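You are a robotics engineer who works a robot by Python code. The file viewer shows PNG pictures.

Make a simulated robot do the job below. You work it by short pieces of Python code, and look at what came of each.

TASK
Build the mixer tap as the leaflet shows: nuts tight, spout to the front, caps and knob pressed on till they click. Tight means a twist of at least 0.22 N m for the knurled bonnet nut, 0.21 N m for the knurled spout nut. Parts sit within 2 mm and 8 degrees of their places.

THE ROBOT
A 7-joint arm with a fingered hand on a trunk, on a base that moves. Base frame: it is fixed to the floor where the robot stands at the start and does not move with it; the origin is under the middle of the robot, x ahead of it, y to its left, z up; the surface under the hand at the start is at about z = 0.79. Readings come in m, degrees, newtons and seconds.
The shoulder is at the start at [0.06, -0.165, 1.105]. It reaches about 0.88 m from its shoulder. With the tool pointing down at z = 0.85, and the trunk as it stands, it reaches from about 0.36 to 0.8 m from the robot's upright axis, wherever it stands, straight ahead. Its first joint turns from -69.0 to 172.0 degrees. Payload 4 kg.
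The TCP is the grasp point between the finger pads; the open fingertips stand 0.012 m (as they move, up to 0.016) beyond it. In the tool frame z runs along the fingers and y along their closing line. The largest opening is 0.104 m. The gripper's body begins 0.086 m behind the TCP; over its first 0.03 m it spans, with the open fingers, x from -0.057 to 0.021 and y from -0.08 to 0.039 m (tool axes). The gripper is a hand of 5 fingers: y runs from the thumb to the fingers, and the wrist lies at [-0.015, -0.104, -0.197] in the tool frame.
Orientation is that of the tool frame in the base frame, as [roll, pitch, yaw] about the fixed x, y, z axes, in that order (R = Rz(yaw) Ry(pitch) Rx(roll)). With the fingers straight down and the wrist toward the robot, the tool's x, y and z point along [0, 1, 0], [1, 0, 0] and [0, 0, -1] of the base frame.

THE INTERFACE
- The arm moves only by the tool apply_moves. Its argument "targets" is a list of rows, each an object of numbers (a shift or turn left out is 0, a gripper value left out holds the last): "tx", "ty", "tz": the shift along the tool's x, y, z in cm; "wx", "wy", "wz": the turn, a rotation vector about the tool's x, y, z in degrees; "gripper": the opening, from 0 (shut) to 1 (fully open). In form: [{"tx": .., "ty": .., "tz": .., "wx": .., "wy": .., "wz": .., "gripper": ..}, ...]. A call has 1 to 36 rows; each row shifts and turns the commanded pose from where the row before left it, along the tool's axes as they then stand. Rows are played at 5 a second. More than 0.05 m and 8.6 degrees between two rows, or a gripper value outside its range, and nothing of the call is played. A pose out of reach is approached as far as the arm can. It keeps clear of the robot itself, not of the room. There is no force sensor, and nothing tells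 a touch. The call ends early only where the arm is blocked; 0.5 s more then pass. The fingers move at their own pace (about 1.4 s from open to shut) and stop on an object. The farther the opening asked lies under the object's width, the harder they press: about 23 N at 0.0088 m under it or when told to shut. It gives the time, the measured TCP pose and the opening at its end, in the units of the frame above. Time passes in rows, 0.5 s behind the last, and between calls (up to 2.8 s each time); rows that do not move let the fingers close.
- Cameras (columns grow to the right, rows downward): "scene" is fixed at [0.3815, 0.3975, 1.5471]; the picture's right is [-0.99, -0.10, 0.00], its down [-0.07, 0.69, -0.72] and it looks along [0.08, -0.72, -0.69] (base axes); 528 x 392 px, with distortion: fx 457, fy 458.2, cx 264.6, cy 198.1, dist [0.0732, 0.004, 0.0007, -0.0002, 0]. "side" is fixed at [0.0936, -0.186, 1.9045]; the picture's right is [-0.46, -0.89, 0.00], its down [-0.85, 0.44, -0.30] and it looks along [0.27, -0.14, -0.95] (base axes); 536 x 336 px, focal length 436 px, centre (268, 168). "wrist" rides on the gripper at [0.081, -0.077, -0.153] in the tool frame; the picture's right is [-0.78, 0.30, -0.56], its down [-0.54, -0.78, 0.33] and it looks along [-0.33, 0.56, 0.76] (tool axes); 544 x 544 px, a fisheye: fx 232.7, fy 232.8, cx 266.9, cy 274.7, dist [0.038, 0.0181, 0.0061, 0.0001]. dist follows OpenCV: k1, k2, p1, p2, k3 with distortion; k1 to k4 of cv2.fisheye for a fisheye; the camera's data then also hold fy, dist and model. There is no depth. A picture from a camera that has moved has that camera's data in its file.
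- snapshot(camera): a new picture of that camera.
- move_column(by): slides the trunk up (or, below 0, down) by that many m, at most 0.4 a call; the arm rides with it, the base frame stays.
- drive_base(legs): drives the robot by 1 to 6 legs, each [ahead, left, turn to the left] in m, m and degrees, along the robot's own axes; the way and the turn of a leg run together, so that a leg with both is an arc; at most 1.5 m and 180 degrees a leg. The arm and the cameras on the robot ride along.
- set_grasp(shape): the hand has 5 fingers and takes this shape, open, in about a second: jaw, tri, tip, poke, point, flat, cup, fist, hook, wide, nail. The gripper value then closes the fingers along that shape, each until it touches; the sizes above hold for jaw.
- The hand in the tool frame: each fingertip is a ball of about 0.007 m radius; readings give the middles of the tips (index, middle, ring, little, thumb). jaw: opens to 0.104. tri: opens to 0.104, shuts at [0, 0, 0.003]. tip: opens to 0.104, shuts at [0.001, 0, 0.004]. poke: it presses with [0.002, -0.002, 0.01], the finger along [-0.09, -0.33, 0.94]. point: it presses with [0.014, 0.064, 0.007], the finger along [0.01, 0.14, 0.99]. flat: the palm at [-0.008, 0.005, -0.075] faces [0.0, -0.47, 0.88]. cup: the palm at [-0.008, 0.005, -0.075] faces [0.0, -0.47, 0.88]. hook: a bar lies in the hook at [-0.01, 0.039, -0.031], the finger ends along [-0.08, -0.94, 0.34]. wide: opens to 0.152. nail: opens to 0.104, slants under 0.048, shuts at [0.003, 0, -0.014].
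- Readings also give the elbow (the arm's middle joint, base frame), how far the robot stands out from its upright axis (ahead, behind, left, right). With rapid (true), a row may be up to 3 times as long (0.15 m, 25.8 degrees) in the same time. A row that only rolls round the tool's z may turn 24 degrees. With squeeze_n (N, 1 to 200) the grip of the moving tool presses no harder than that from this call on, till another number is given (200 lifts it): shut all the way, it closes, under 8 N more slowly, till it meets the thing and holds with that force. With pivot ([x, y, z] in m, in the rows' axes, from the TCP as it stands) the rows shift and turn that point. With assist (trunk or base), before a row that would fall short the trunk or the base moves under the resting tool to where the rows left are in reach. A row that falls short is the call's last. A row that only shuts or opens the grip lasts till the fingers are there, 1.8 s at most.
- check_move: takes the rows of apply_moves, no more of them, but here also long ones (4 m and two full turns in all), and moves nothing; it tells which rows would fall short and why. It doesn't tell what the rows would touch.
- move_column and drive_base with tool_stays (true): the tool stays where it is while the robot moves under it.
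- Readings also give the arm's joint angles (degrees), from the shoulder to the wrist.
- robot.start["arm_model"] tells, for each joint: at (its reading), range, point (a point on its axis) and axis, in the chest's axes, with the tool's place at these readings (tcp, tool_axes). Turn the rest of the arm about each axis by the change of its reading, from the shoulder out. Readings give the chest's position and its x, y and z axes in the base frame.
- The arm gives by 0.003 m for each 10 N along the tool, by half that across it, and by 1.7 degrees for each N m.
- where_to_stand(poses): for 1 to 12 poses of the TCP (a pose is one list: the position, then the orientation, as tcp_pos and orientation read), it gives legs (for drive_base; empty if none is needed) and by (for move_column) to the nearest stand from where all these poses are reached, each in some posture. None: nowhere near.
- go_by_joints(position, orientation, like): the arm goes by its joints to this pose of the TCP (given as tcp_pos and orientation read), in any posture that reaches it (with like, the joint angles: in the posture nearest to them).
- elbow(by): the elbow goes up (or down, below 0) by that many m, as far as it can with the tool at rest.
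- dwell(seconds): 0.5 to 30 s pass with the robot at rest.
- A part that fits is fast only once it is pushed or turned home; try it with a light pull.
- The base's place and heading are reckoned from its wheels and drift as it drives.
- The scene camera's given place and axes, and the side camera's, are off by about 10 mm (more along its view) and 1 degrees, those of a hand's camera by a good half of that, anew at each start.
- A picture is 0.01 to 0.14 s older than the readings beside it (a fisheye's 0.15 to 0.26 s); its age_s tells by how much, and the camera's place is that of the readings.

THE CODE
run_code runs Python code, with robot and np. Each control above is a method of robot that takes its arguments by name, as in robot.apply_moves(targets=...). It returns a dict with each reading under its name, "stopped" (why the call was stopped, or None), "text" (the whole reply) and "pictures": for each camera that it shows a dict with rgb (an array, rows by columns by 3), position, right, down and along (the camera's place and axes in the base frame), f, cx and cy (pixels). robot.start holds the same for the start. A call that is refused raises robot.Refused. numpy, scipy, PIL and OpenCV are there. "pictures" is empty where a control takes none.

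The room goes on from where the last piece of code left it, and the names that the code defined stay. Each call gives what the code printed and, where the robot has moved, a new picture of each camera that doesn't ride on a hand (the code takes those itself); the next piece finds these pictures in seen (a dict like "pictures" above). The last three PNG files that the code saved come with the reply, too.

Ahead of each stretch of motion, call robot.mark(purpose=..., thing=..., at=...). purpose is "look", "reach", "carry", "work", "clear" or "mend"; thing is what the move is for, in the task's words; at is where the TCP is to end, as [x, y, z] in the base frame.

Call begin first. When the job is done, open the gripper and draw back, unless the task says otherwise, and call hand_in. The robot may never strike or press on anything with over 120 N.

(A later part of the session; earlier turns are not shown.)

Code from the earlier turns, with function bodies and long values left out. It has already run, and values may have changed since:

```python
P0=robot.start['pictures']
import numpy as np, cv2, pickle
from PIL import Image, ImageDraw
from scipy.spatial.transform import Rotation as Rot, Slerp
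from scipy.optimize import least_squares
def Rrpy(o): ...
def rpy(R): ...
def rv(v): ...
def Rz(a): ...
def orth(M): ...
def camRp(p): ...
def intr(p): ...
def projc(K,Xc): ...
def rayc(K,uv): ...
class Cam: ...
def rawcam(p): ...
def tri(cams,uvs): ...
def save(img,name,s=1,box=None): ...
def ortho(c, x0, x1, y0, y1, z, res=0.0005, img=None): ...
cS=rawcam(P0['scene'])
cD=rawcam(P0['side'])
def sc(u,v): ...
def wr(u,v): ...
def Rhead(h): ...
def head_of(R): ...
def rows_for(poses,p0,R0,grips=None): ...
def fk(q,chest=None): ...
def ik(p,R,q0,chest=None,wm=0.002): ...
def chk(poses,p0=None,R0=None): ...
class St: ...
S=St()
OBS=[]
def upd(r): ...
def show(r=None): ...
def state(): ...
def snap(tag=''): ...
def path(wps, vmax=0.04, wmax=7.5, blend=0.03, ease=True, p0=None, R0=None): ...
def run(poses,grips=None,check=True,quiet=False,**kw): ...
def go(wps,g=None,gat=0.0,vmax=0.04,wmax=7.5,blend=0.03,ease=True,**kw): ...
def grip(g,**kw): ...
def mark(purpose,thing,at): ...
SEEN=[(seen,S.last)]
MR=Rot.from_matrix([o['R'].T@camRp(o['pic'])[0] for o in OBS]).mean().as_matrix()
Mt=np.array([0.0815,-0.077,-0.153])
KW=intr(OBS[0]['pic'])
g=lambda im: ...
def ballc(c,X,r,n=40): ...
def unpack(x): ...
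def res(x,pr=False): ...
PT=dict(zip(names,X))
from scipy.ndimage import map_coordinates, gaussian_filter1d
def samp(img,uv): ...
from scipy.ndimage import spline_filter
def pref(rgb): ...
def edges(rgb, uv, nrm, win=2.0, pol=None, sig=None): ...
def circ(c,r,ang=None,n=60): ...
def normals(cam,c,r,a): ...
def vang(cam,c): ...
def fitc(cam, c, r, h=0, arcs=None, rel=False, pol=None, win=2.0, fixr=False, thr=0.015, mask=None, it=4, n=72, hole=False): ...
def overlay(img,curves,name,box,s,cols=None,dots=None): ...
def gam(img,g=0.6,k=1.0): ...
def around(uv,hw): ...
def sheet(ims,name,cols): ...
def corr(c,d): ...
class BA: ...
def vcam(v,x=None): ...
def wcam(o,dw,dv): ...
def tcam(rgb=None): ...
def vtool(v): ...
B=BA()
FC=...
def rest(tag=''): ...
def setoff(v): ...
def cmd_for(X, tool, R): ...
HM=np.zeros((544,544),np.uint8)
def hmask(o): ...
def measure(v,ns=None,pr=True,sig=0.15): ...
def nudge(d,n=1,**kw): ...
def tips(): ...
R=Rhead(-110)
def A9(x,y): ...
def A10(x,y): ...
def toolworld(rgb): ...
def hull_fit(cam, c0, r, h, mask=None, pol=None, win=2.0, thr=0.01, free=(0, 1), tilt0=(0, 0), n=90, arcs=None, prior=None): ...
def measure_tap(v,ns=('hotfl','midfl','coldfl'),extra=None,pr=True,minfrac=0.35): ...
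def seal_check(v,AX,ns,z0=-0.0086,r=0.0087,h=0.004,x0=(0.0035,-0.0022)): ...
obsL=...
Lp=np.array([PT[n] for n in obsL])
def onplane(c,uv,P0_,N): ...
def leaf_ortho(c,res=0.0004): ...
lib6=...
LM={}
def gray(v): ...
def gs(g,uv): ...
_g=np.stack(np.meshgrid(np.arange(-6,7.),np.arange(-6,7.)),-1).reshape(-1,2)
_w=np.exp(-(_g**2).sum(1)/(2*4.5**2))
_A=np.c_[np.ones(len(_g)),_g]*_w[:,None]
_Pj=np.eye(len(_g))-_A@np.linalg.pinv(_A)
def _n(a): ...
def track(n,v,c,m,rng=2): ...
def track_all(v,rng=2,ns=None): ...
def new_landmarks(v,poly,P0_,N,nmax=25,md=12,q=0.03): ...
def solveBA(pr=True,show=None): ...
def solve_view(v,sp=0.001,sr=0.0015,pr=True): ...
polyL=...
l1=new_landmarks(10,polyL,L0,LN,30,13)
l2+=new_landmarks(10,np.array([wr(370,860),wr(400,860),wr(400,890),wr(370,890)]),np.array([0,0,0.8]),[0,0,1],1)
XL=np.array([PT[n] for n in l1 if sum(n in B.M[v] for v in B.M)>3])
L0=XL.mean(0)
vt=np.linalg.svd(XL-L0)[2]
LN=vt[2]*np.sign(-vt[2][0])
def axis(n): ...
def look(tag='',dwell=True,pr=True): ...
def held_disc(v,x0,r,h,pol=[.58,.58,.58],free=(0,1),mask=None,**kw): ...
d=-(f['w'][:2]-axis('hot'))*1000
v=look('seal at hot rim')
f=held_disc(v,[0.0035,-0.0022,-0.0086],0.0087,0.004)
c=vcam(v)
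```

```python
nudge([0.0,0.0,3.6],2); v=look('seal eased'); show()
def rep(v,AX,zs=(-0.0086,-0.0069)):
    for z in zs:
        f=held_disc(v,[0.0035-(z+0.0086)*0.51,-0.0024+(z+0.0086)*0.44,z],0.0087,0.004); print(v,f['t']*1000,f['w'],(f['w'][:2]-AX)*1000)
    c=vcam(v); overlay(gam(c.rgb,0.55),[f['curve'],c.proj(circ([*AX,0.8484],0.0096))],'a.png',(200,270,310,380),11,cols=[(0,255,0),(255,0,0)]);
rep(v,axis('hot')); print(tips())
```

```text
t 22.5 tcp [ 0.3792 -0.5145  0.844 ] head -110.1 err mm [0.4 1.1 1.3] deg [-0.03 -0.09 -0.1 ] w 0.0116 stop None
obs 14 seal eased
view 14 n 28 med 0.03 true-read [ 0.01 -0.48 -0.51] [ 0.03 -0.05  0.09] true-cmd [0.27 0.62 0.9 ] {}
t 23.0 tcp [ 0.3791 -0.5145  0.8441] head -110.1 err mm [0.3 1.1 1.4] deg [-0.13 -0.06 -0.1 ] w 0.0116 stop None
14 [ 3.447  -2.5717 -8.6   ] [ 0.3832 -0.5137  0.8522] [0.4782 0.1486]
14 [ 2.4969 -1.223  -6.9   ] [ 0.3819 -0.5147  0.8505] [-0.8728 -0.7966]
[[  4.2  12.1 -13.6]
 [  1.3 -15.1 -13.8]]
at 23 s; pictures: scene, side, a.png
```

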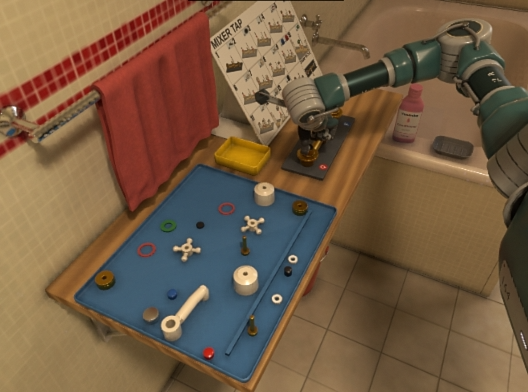

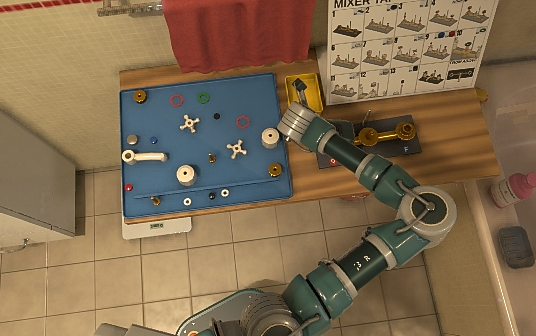

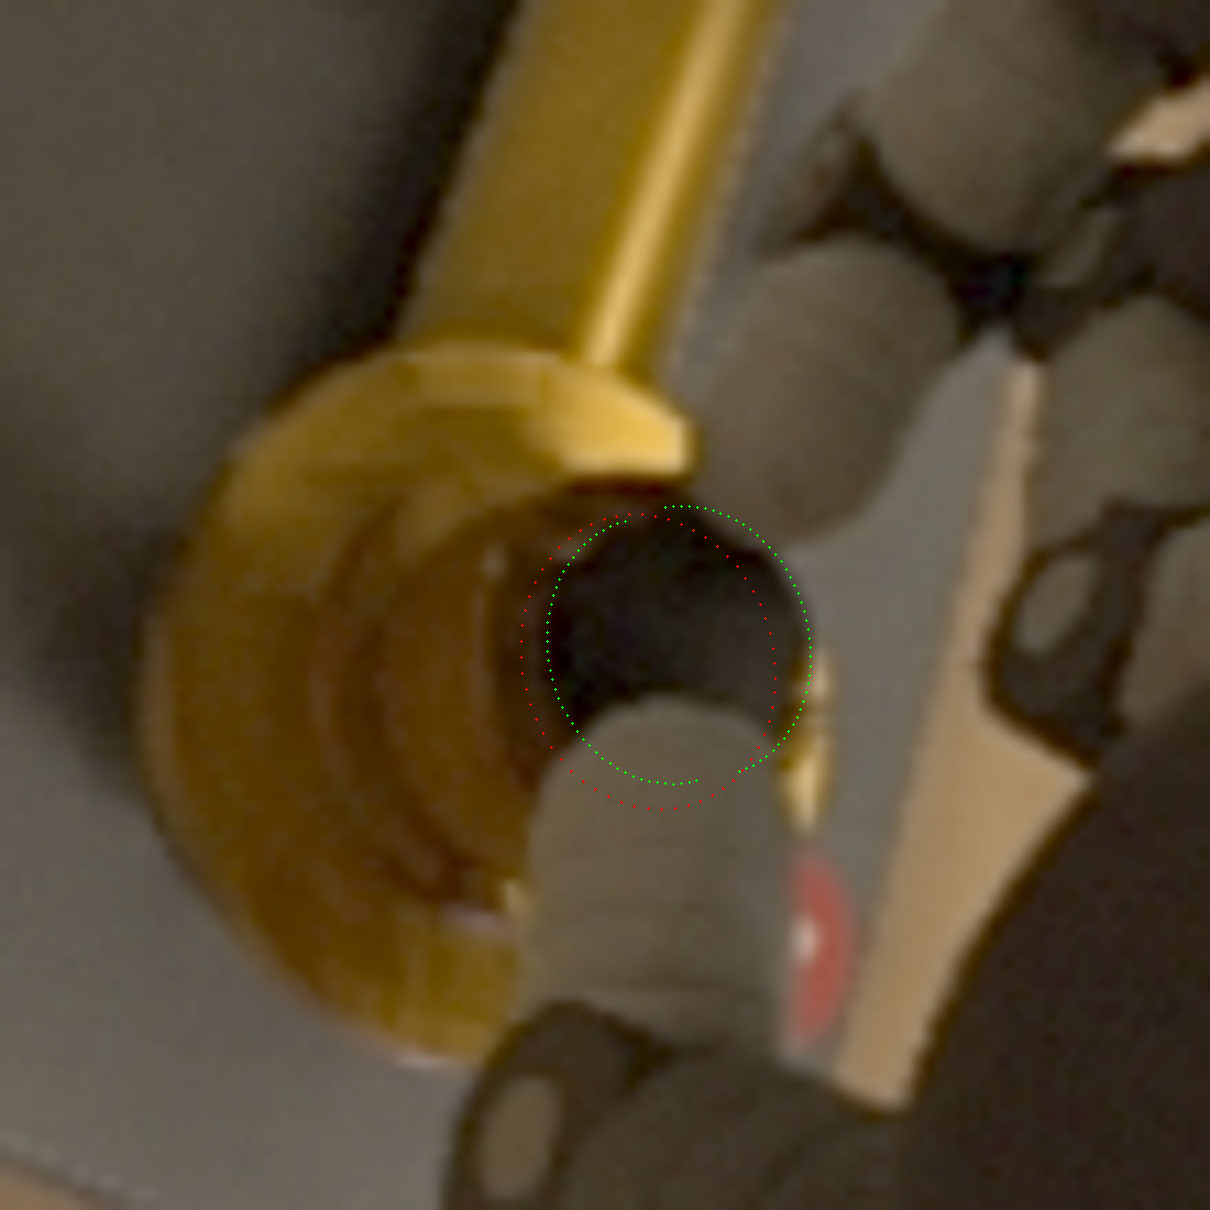

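```python
mark('clear','seat washer (black seal)',S.p+[0,0,0.03])
grip(0.27,squeeze_n=200)
o1=snap('released')
go([(S.p+[0,0,0.03],R)],vmax=0.02)
v=look('after seal1')
sheet([overlay(gam(k['pic']['rgb'],0.5),[],None,(200,280,300,380),8) for k in (o1,OBS[v])],'a.png',2)
```

```text
t 24.5 tcp [ 0.3793 -0.5144  0.8439] head -110.0 err mm [0.5 1.2 1.2] deg [-0.13 -0.06 -0.  ] w 0.0286 stop None
obs 15 released
t 25.5 tcp [ 0.3775 -0.5158  0.8733] head -110.0 err mm [-1.3 -0.2  0.6] deg [-0.07 -0.19 -0.  ] w 0.0285 stop None
obs 16 after seal1
view 16 n 32 med 0.02 true-read [0.4  0.68 0.32] [ 0.01  0.02 -0.01] true-cmd [-1.04  0.48  0.64] {}
at 26 s; pictures: scene, side, a.png
```

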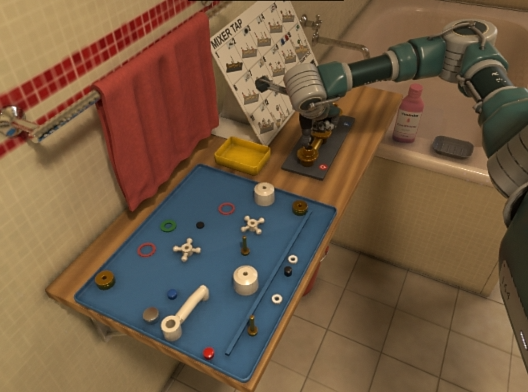

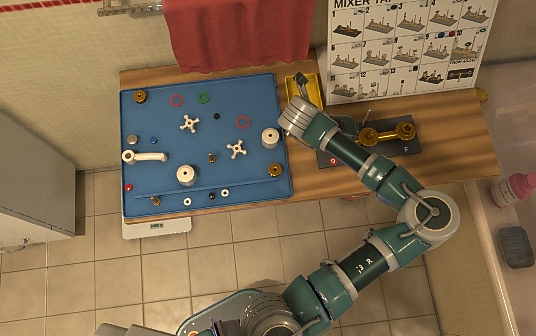

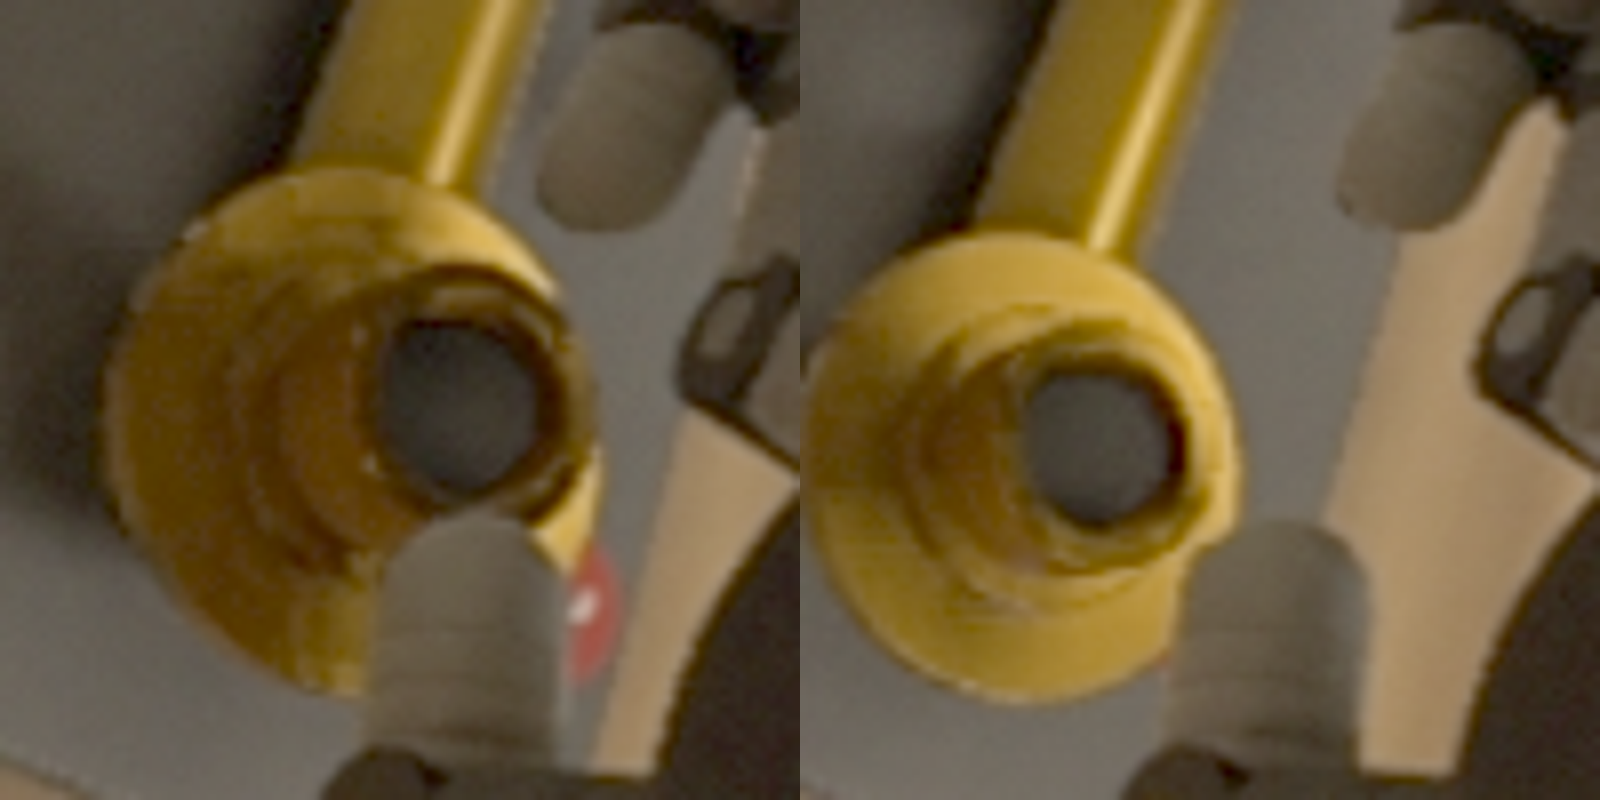

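```python
AX=axis('hot'); ims=[]
for v in (10,15,16):
    c=vcam(v); cv=[c.proj(circ([*AX,0.8484],0.0096)),c.proj(circ([*AX,0.8490],0.0127)),c.proj(circ([*AX,0.846],0.0087)),c.proj(circ([*AX,0.842],0.0087))]
    uv=c.proj([*AX,0.846])[0]
    ims.append(overlay(gam(c.rgb,0.5),cv,None,around(uv,24),11,cols=[(255,0,0),(255,0,255),(0,255,0),(0,255,255)]))
for v in (10,15,16):
    c=vcam(v);uv=c.proj([*AX,0.846])[0]; ims.append(overlay(gam(c.rgb,0.5),[],None,around(uv,24),11))
sheet(ims,'a.png',3)
```

```text
at 26 s; pictures: a.png
```

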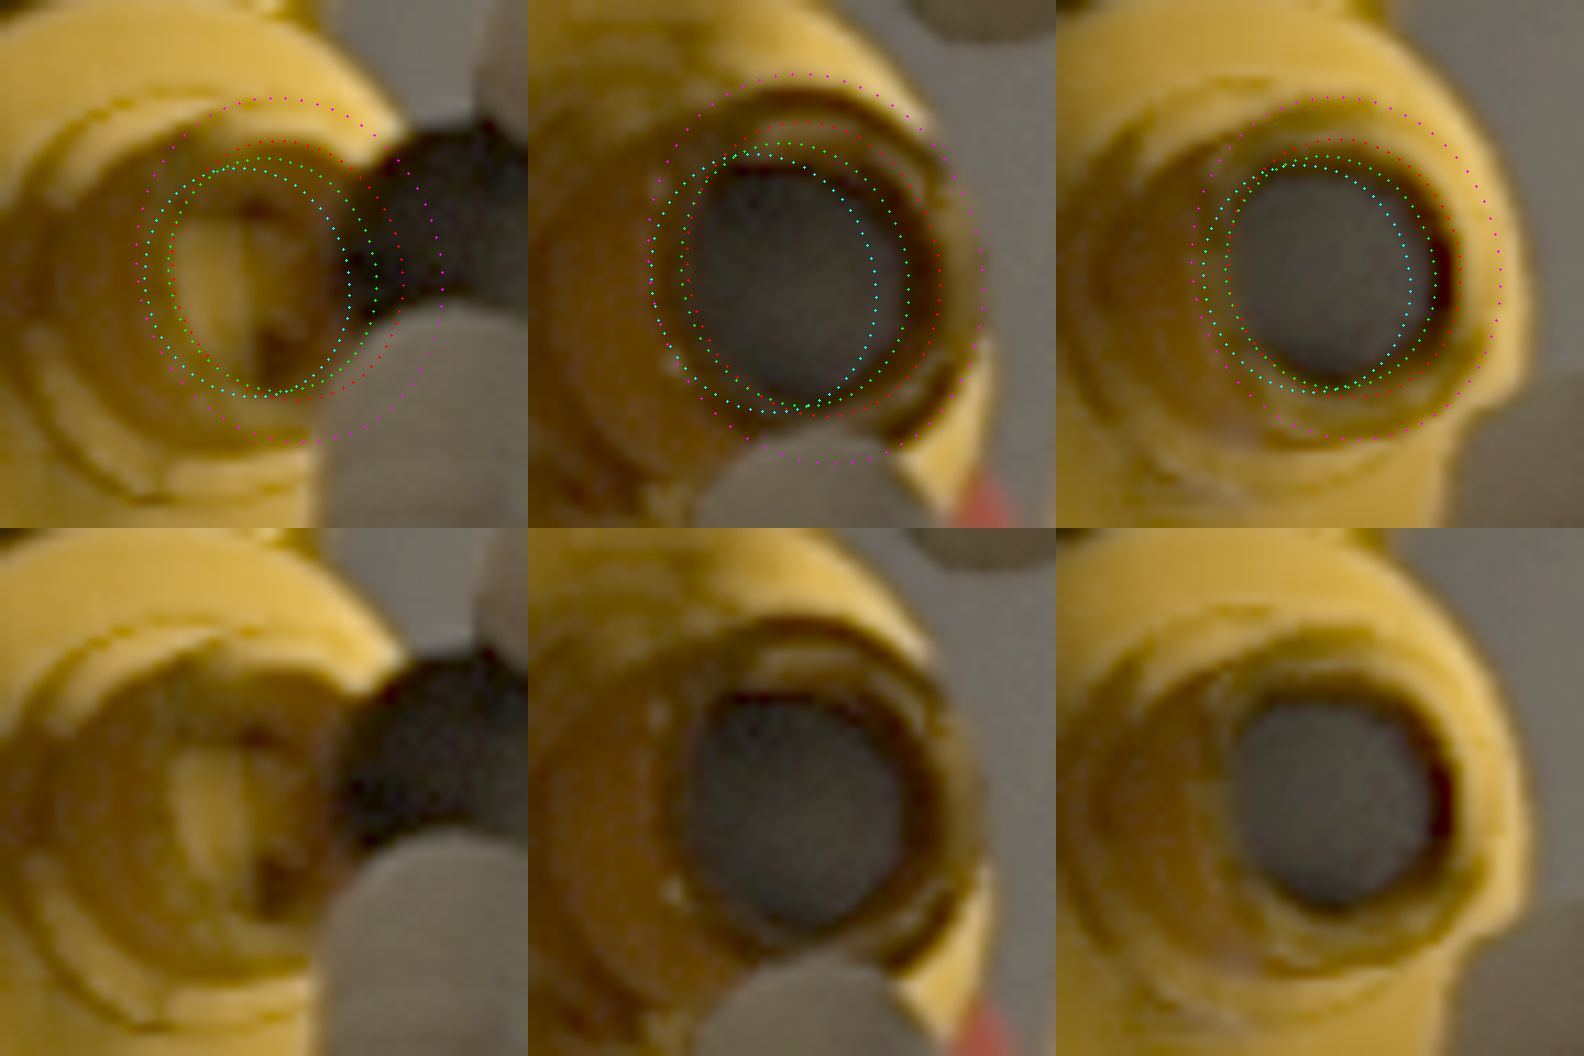

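```python
for n,d in {'towel ll':{'S':sc(397,635),1:wr(458,425),2:wr(92,287)},'towel lr':{'S':sc(655,378),1:wr(808,583),2:wr(618,282)},'towel tl':{'S':sc(280,262),1:wr(703,43),0:wr(842,472)},'towel tr':{'S':sc(615,38),1:wr(1072,412)}}.items():
    print(n,*tri([vcam(k) for k in d],list(d.values())))
ZM=0.7938
def look_mat(tag='',dwell=True,pr=True):
    o=rest(tag) if dwell else snap(tag); v=len(OBS)-1
    ns=[n for n in FC if n not in('hotfl','midfl','coldfl','hot','cold')]
    measure(v,ns,pr=False); track_all(v,3); solve_view(v,pr=False); B.M[v]={}; measure(v,ns,pr=False); track_all(v,1); solve_view(v,pr=pr); return v
R=Rhead(-65); S.off=np.array([-0.0005,0.001,0.0015])
tgt=cmd_for([*PT['seal2'][:2],ZM+0.012],[0.0025,-0.0005,-0.0068],R); print(tgt)
mark('reach','seat washer (black seal)',tgt-[0,0,0.012])
go([([0.43,-0.46,0.90],Rhead(-100)),(tgt+[-0.005,-0.005,0.075],R),(tgt,R)],blend=0.05)
v=look_mat('seal2 hover'); state(); solveBA(show=[v]); setoff(v)
p,Rv=vtool(v); print('seal in tool',Rv.T@(PT['seal2']-p)*1000)
save(gam(OBS[v]['pic']['rgb'],0.7),'a.png',2.5)
```

```text
towel ll [ 0.7343 -0.2504  0.8594] [array([-0.4, -0.7]), array([-0.9,  0.5]), array([0.5, 0.1])]
towel lr [ 0.6101 -0.5611  0.8653] [array([ 0.6, -0.9]), array([-0.4,  0.4]), array([-1.1, -0.3])]
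towel tl [ 0.7434 -0.265   1.1374] [array([ 0.2, -1.9]), array([-1.8,  0.9]), array([-0.6, -0.1])]
towel tr [ 0.6192 -0.5728  1.1387] [array([ 0.4, -0.2]), array([-0.4, -0.3])]
[ 0.6044 -0.2847  0.7975]
t 28.9 tcp [ 0.6036 -0.2843  0.7989] head -64.8 err mm [-0.8  0.4  1.4] deg [-0.09 -0.04  0.2 ] w 0.0285 stop None
obs 17 seal2 hover
view 17 n 4 med 0.11 true-read [-0.72  0.69  0.64] [ 0.06 -0.02 -0.13] true-cmd [-1.4   1.49  2.24] {'ring1': [-0.3, -0.1], 'green': [0.1, 0.5], 'cross1': [0.1, -0.1], 'cross2': [-0.0, 0.1]}
t 29.5 tcp [ 0.6037 -0.2839  0.7991] head -64.8 err mm [-0.7  0.8  1.6] deg [-0.09 -0.04  0.2 ] w 0.0285 stop None
  q [96.9, 43.2, -118.5, 90.1, -119.8, 82.2, -60.6] elbow [0.3183, -0.3832, 1.1243] tips [[0.0029, 0.021, -0.0134], [-0.009, -0.0046, -0.0478], [-0.0248, -0.007, -0.055], [-0.0355, -0.0094, -0.0617], [0.0027, -0.0221, -0.0155]] trunk [-0.6, 0.31]
dw [ 6.0003 -4.6747 18.7405] [ 0.3047 -0.0489 -0.2189] cam in tool [ 0.0731 -0.0612 -0.1436] tips rms 0.40
17 med 0.04 n 4 true-read [-0.4  0.4  0.5] [ 0.01 -0.02 -0.06] true-cmd [-1.1  1.2  2.1] [-0.08 -0.06  0.14]
seal in tool [3.1586 0.2932 2.975 ]
at 30 s; pictures: scene, side, a.png
```

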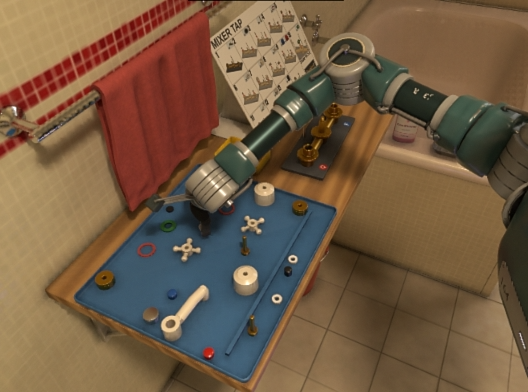

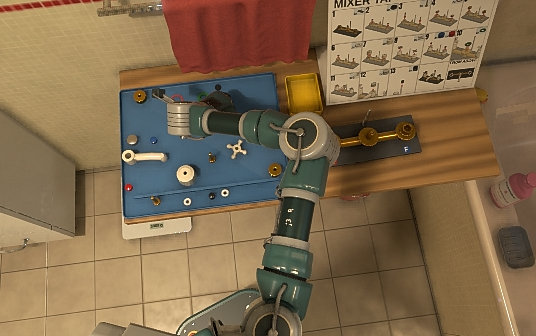

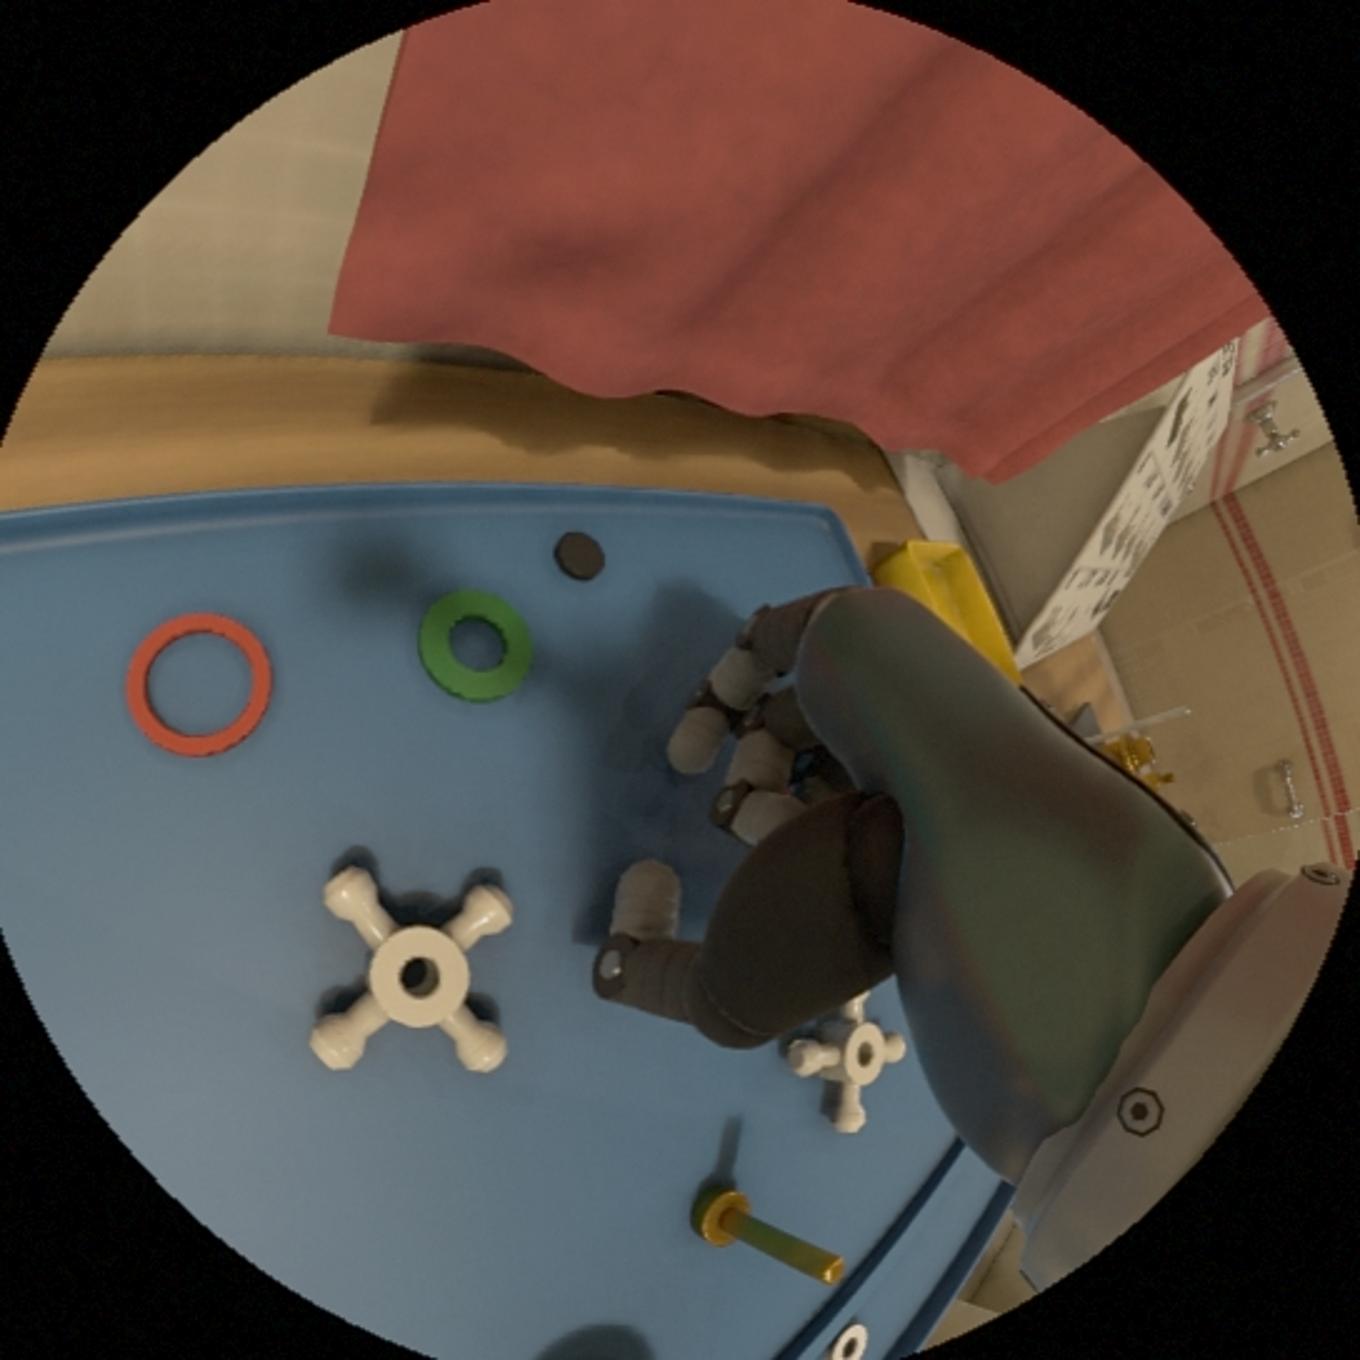

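```python
c=vcam(17); X=c.onz(wr(580,556),0.7958)[0]; print(X)
f=fitc(c,X,0.0087,0.004); print(f['c'],f['r'],f['rms'],f['frac'])
print(S.last['text'])
a=P0['scene']['rgb']; b=seen['scene']['rgb']
sheet([overlay(a,[],None,(130,150,330,300),4.5),overlay(b,[],None,(130,150,330,300),4.5),overlay(SEEN[0][0]['side']['rgb'],[],None,(115,65,315,215),4.5),overlay(seen['side']['rgb'],[],None,(115,65,315,215),4.5)],'a.png',2)
ps=path([([0.43,-0.46,0.90],Rhead(-100)),(tgt+[-0.005,-0.005,0.075],R),(tgt,R)],blend=0.05,p0=OBS[16]['cp'],R0=OBS[16]['cR'])
for p,Q in ps: print(p,round(head_of(Q),1))
```

```text
[ 0.6848 -0.3246  0.7958]
[ 0.6851 -0.3244  0.7958] 0.008670021385554135 0.16864602950525379 1.0
t: 29.5
tcp_pos: [0.6037, -0.2839, 0.7991]
orientation: [179.9, 0.0, 25.2]
width: 0.0285
shape: nail
fingertips: [[0.0029, 0.021, -0.0134], [-0.009, -0.0046, -0.0478], [-0.0248, -0.007, -0.055], [-0.0355, -0.0094, -0.0617], [0.0027, -0.0221, -0.0155]]
joint angles: [96.9, 43.2, -118.5, 90.1, -119.8, 82.2, -60.6]
elbow: [0.3183, -0.3832, 1.1243]
trunk travel left (down, up): [-0.6, 0.31]
robot x, y, heading: [-0.005, 0.0013, 0.3]
stands out: [0.641, 0.24, 0.24, 0.467]
chest position: [0.0029, -0.0029, 1.1041]
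chest axes: [[1.0, 0.0, -0.0029], [0.0, 1.0, 0.0029], [0.0029, -0.0029, 1.0]]
[ 0.3886 -0.505   0.8779] -108.1
[ 0.4081 -0.4839  0.8882] -104.3
[ 0.4331 -0.4573  0.8958] -99.5
[ 0.4594 -0.4305  0.8952] -93.9
[ 0.4862 -0.4035  0.8909] -88.4
[ 0.5129 -0.3766  0.8865] -82.9
[ 0.5397 -0.3497  0.8822] -77.3
[ 0.5665 -0.3228  0.8778] -71.8
[ 0.5897 -0.2994  0.8686] -66.3
[ 0.6011 -0.288   0.8428] -65.0
[ 0.6034 -0.2857  0.8127] -65.0
[ 0.6044 -0.2847  0.7975] -65.0
at 30 s; pictures: a.png
```

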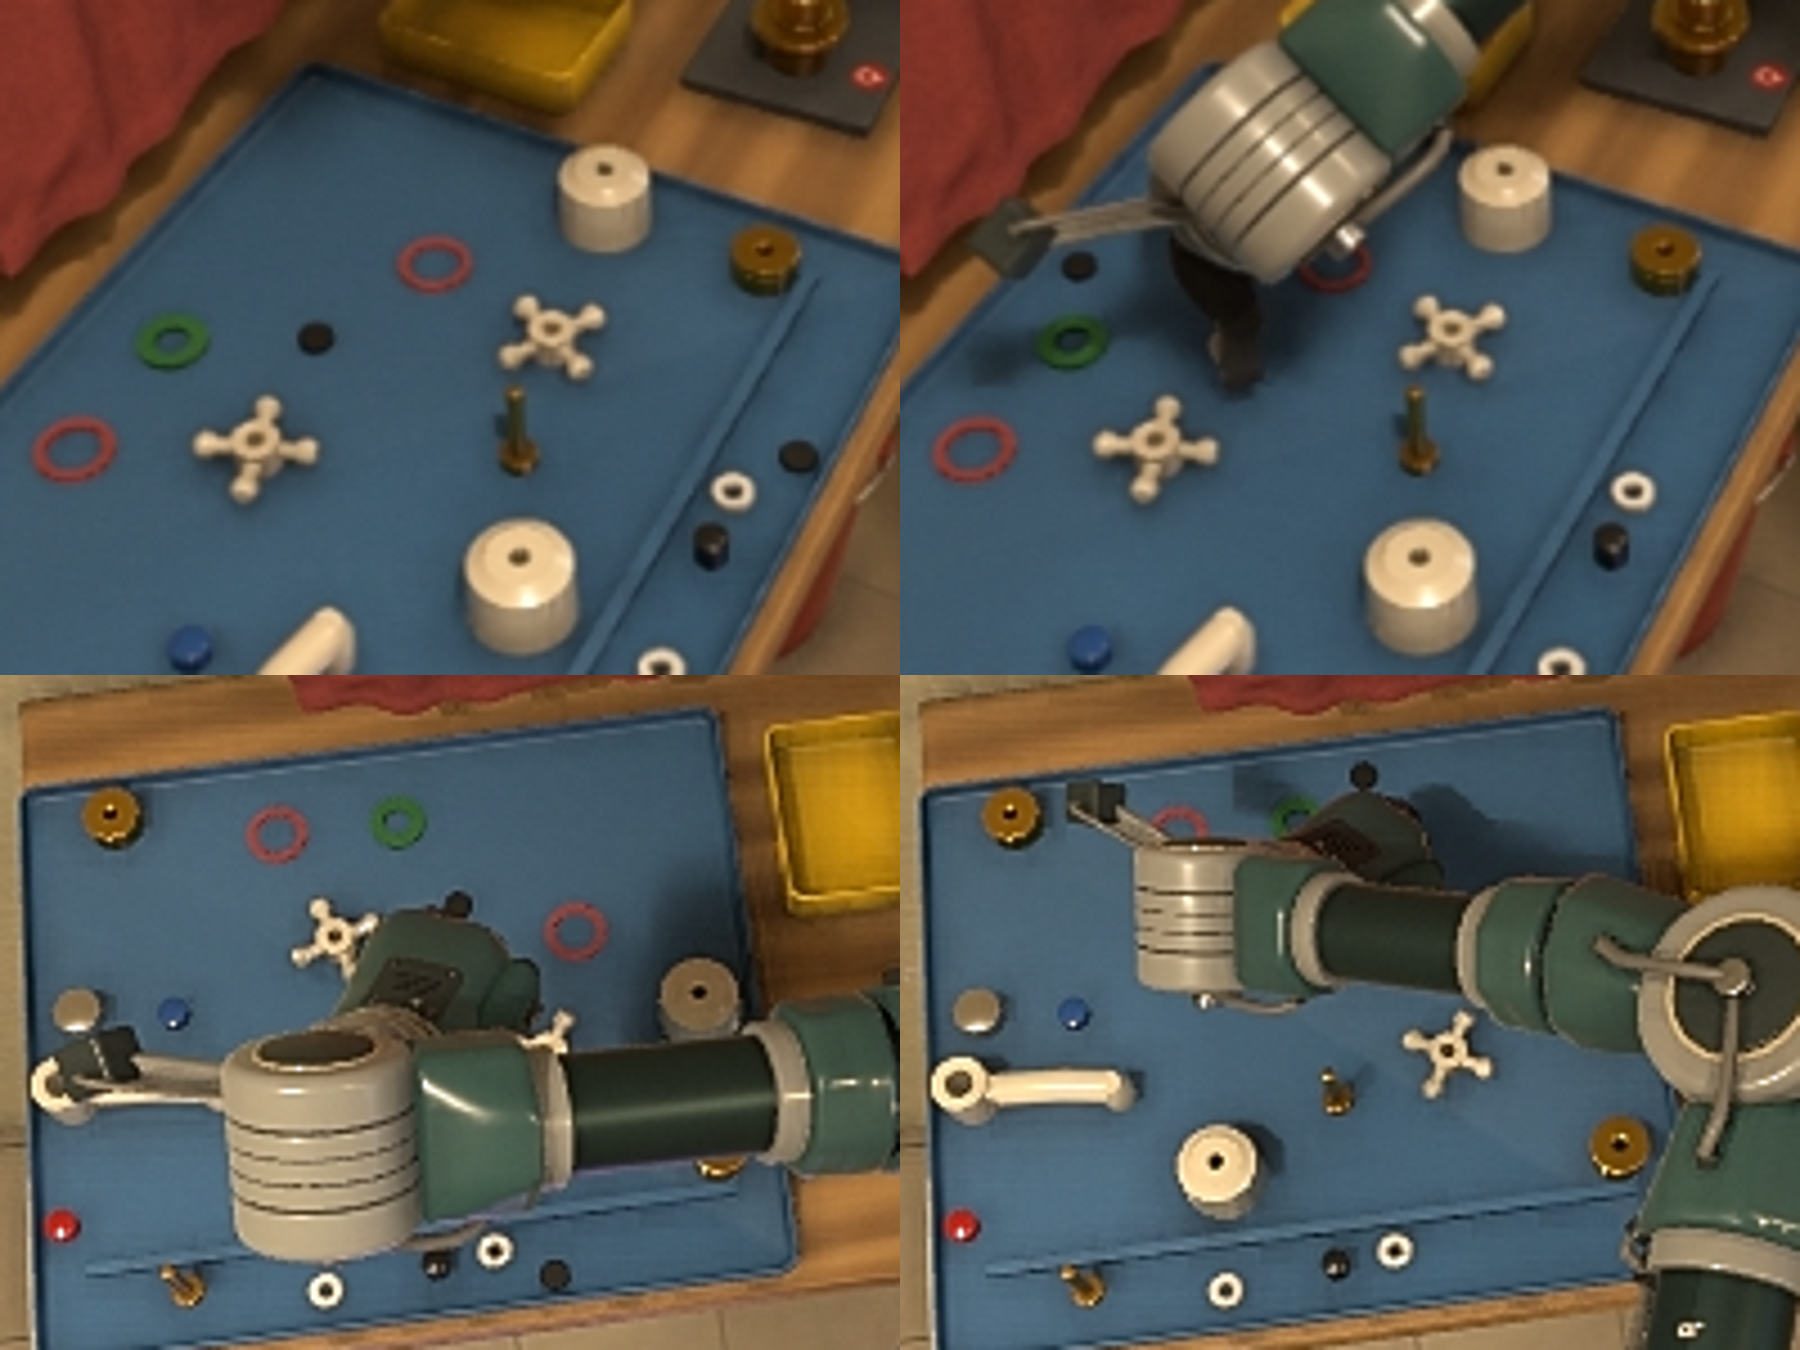

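```python
PT['seal2']=f['c'].copy()
for k in list(B.M):
    if 'seal2' in B.M[k]: B.M[k]['seal2old']=B.M[k].pop('seal2')
PT['seal2old']=np.array([0.6055,-0.2817,0.7958])
ims=[]
for v in (1,2,17,'S',0,'D'):
    c=vcam(v); im=Image.fromarray(gam(ortho(c,0.60,0.80,-0.46,-0.2,0.861,0.0005),0.7)); d=ImageDraw.Draw(im)
    g=lambda x,y:((-0.2-y)/0.0005,(0.8-x)/0.0005)
    for x in np.arange(0.6,0.81,0.02): d.line([g(x,-0.2),g(x,-0.46)],fill=(255,255,255) if abs(x-0.7)<1e-6 else (120,120,120))
    for y in np.arange(-0.46,-0.19,0.02): d.line([g(0.6,y),g(0.8,y)],fill=(255,255,255) if abs(y+0.3)<1e-6 else (120,120,120))
    u,w_=g(*PT['seal2'][:2]); d.ellipse([u-17,w_-17,u+17,w_+17],outline=(0,255,0)); ims.append(im)
sheet(ims,'a.png',3)
ct=tcam()
for nm,uv,x in [('index DIP',(700,700),0.01),('index PIP',(752,628),0.01),('MCP',(835,610),0.015),('back',(900,592),0.0),('back2',(1030,690),0.0),('mid DIP',(728,803),-0.002),('thumb IP',(610,965),0.011),('thumb low',(740,1047),0.005)]:
    print(nm,onplane(ct,wr(*uv),np.array([x,0,0]),np.array([1.,0,0]))[0])
```

```text
index DIP [ 0.01    0.0305 -0.0232]
index PIP [ 0.01    0.0498 -0.0392]
MCP [ 0.015   0.029  -0.0782]
back [ 0.      0.0451 -0.0833]
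back2 [ 0.      0.0027 -0.1129]
mid DIP [-0.002   0.0017 -0.0329]
thumb IP [ 0.011  -0.0455 -0.0264]
thumb low [ 0.005  -0.056  -0.0673]
at 30 s; pictures: a.png
```

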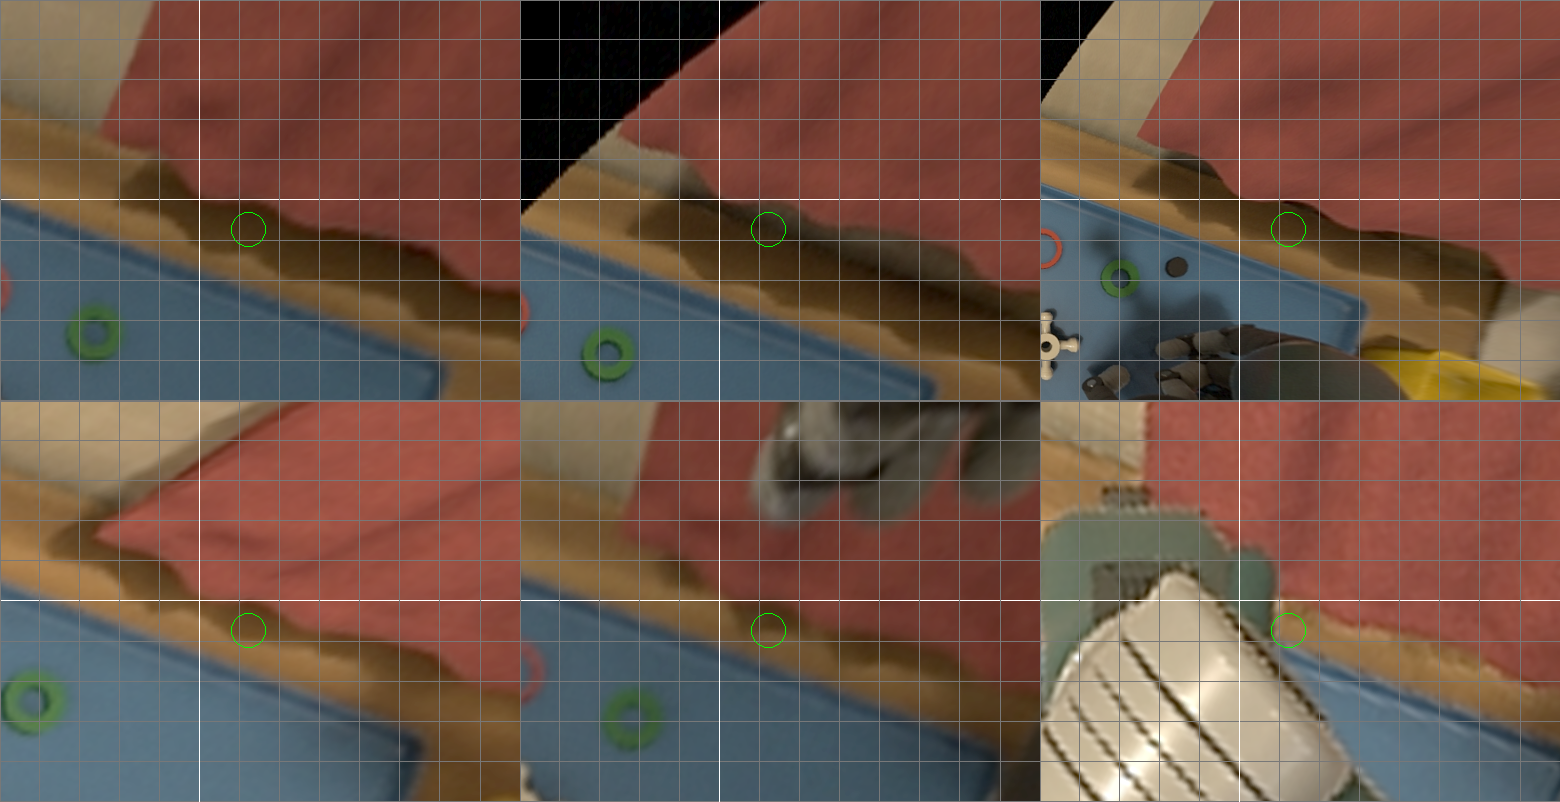

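```python
def Rlean(h,th): return Rhead(h)@rv([0,np.radians(th),0])
print((Rlean(-90,25)@[0,0,-1]))
HEM=np.array([(0.733,-0.245),(0.72,-0.28),(0.70,-0.30),(0.698,-0.33),(0.686,-0.355),(0.678,-0.40),(0.655,-0.44),(0.645,-0.48),(0.61,-0.565)])
tw=[]
for s_ in np.linspace(0,1,60):
    y=-0.245-0.32*s_; xb=np.interp(-y,-HEM[:,1],HEM[:,0]); xt=np.interp(-y,[0.265,0.573],[0.738,0.614])
    for t_ in np.linspace(0,1,40): tw.append([xb+(xt-xb)*t_*0.8,y,0.858+0.28*t_])
TOWEL=np.array(tw)
lf=[PT['Lbl']+(PT['Ltl']-PT['Lbl'])*a+(PT['Lbr']-PT['Lbl'])*b for a in np.linspace(-0.06,1,40) for b in np.linspace(0,1,60)]
LEAF=np.array([x-LN*((x-L0)@LN) for x in lf])
ROD=np.array([[*PT['rodtop'][:2],z] for z in np.arange(0.8,0.9005,0.002)])
def hand_spheres(w=0.028):
    d=(w-0.028)/2
    return {'tipI':([0.003,0.021+d,-0.014],.0075),'tipT':([0.002,-0.022-d,-0.015],.009),'DIP':([0.003,0.032+d*.9,-0.023],.008),'PIP':([0.004,0.044+d*.5,-0.041],.009),
     'k1':([0.010,0.033,-0.078],.013),'k2':([-0.02,0.033,-0.078],.013),'k3':([-0.046,0.03,-0.078],.012),'IP':([0.002,-0.045-d*.7,-0.027],.0105),'thb':([0.003,-0.045,-0.07],.018),
     'm':([-0.009,0.002,-0.033],.008),'m2':([-0.009,0.028,-0.036],.009),'r':([-0.026,0.0,-0.038],.008),'r2':([-0.026,0.028,-0.04],.009),'l':([-0.045,0.015,-0.048],.009),
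     'body':([-0.005,-0.06,-0.12],.032),'cam':([0.081,-0.075,-0.153],.028),'wrist':([-0.015,-0.104,-0.197],.058)}
def clear(poses,w=0.028,pr=True):
    H=hand_spheres(w); C=np.array([h[0] for h in H.values()]); r=np.array([h[1] for h in H.values()]); out={}
    for nm,O in (('towel',TOWEL),('leaflet',LEAF),('rod',ROD)):
        best=(9,None)
        for p,Q in poses:
            d=np.linalg.norm((p+C@Q.T)[:,None]-O[None],axis=2).min(1)-r
            if d.min()<best[0]: best=(round(d.min()*1000,1)/1000,list(H)[d.argmin()])
        out[nm]=best
    if pr: print(out)
    return out
PIN=np.array([0.0025,-0.0005,-0.0145])   # middle between the tips
for h in (-70,-80,-90,-100):
    for th in (20,25,30):
        Q=Rlean(h,th); p=np.array([*PT['seal2'][:2],ZM+0.0075])-Q@PIN
        H=hand_spheres(); low=min((p+Q@np.array(H[k][0]))[2]-H[k][1]-ZM for k in('m','m2','r','r2','l'))
        print(h,th,clear([(p,Q),(p+[0,0,0.01],Q)],pr=False)['towel'],round(low*1000,1),chk([(p,Q)],S.p,S.R)[:40])
```

```text
[-0.4226 -0.      0.9063]
-70 20 (np.float64(-0.0091), 'k1') 11.8 every row is in reach
-70 25 (np.float64(-0.0056), 'k1') 8.8 every row is in reach
-70 30 (np.float64(-0.0013), 'k1') 3.8 every row is in reach
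-80 20 (np.float64(-0.0036), 'k1') 11.8 every row is in reach
-80 25 (np.float64(0.0012), 'k1') 8.8 every row is in reach
-80 30 (np.float64(0.0056), 'k1') 3.8 every row is in reach
-90 20 (np.float64(-0.007), 'cam') 11.8 every row is in reach
-90 25 (np.float64(0.0064), 'cam') 8.8 every row is in reach
-90 30 (np.float64(0.0124), 'k1') 3.8 every row is in reach
-100 20 (np.float64(-0.020399999999999998), 'cam') 11.8 every row is in reach
-100 25 (np.float64(-0.0067), 'cam') 8.8 every row is in reach
-100 30 (np.float64(0.007), 'cam') 3.8 every row is in reach
at 30 s; pictures: scene, side
```

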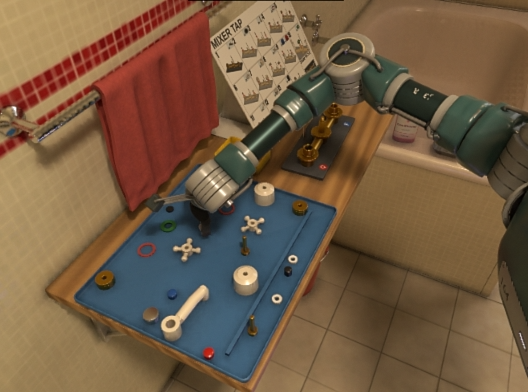

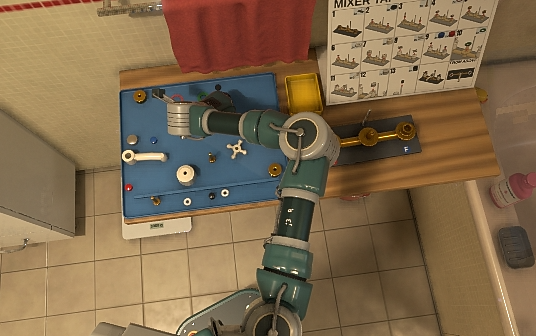

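```python
R=Rlean(-90,27)
def at(X,R,tool=PIN): return cmd_for(X,tool,R)
sx,sy=PT['seal2'][:2]
mark('mend','seat washer (black seal)',at([sx,sy,ZM+0.0075],R))
wps=[(S.p+[0.004,-0.006,0.016],Rlean(-70,5)),(at([sx-0.022,sy,ZM+0.0075+0.016],R),R)]
ps=path(wps,vmax=0.02,wmax=6,blend=0.01); clear(ps)
run(ps); v=look_mat('near seal2'); measure(v,['seal2']); measure(17,['seal2']); solveBA(show=[17,v]); setoff(v); state()
print(PT['seal2'],B.psd['seal2']*1000)
save(gam(OBS[v]['pic']['rgb'],0.7),'a.png',2.5)
```

```text
{'towel': (np.float64(0.0257), 'PIP'), 'leaflet': (np.float64(0.2185), 'k3'), 'rod': (np.float64(0.31839999999999996), 'k3')}
t 31.5 tcp [ 0.6687 -0.3246  0.8027] head -90.0 err mm [0.1 1.5 1.5] deg [-0.09 -0.2  -0.05] w 0.0285 stop None
obs 18 near seal2
view 18 n 5 med 0.16 true-read [-0.4   0.88  0.27] [ 0.01 -0.1   0.16] true-cmd [-0.65  2.39  1.59] {'seal2': [0.1, -0.3], 'ring1': [0.2, 0.2], 'cross1': [-0.3, 0.1], 'C': [-0.1, -0.1]}
18 measured {'seal2': [-0.1, 0.3]}
17 measured {'seal2': [-0.0, 0.0]}
dw [ 5.9978 -4.7348 18.7869] [ 0.2825 -0.0357 -0.1921] cam in tool [ 0.0731 -0.0611 -0.1436] tips rms 0.40
17 med 0.03 n 5 true-read [-0.2  0.2  0.5] [ 0.02 -0.01 -0.09] true-cmd [-0.9  1.   2.1] [-0.07 -0.05  0.11]
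18 med 0.03 n 5 true-read [-0.2  0.5 -0. ] [ 0.01 -0.01  0.08] true-cmd [-0.4  2.   1.3] [-0.08 -0.21  0.13]
t 32.0 tcp [ 0.6683 -0.3246  0.8025] head -89.9 err mm [-0.3  1.5  1.3] deg [-0.09 -0.2   0.05] w 0.0285 stop None
  q [91.9, 43.0, -116.1, 83.0, -131.1, 77.9, -27.0] elbow [0.3201, -0.3838, 1.1029] tips [[0.0029, 0.021, -0.0134], [-0.009, -0.0046, -0.0478], [-0.0248, -0.007, -0.055], [-0.0355, -0.0094, -0.0617], [0.0027, -0.0221, -0.0155]] trunk [-0.6, 0.31]
[ 0.6851 -0.3242  0.7965] [0.4257 0.631  0.9095]
at 32 s; pictures: scene, side, a.png
```

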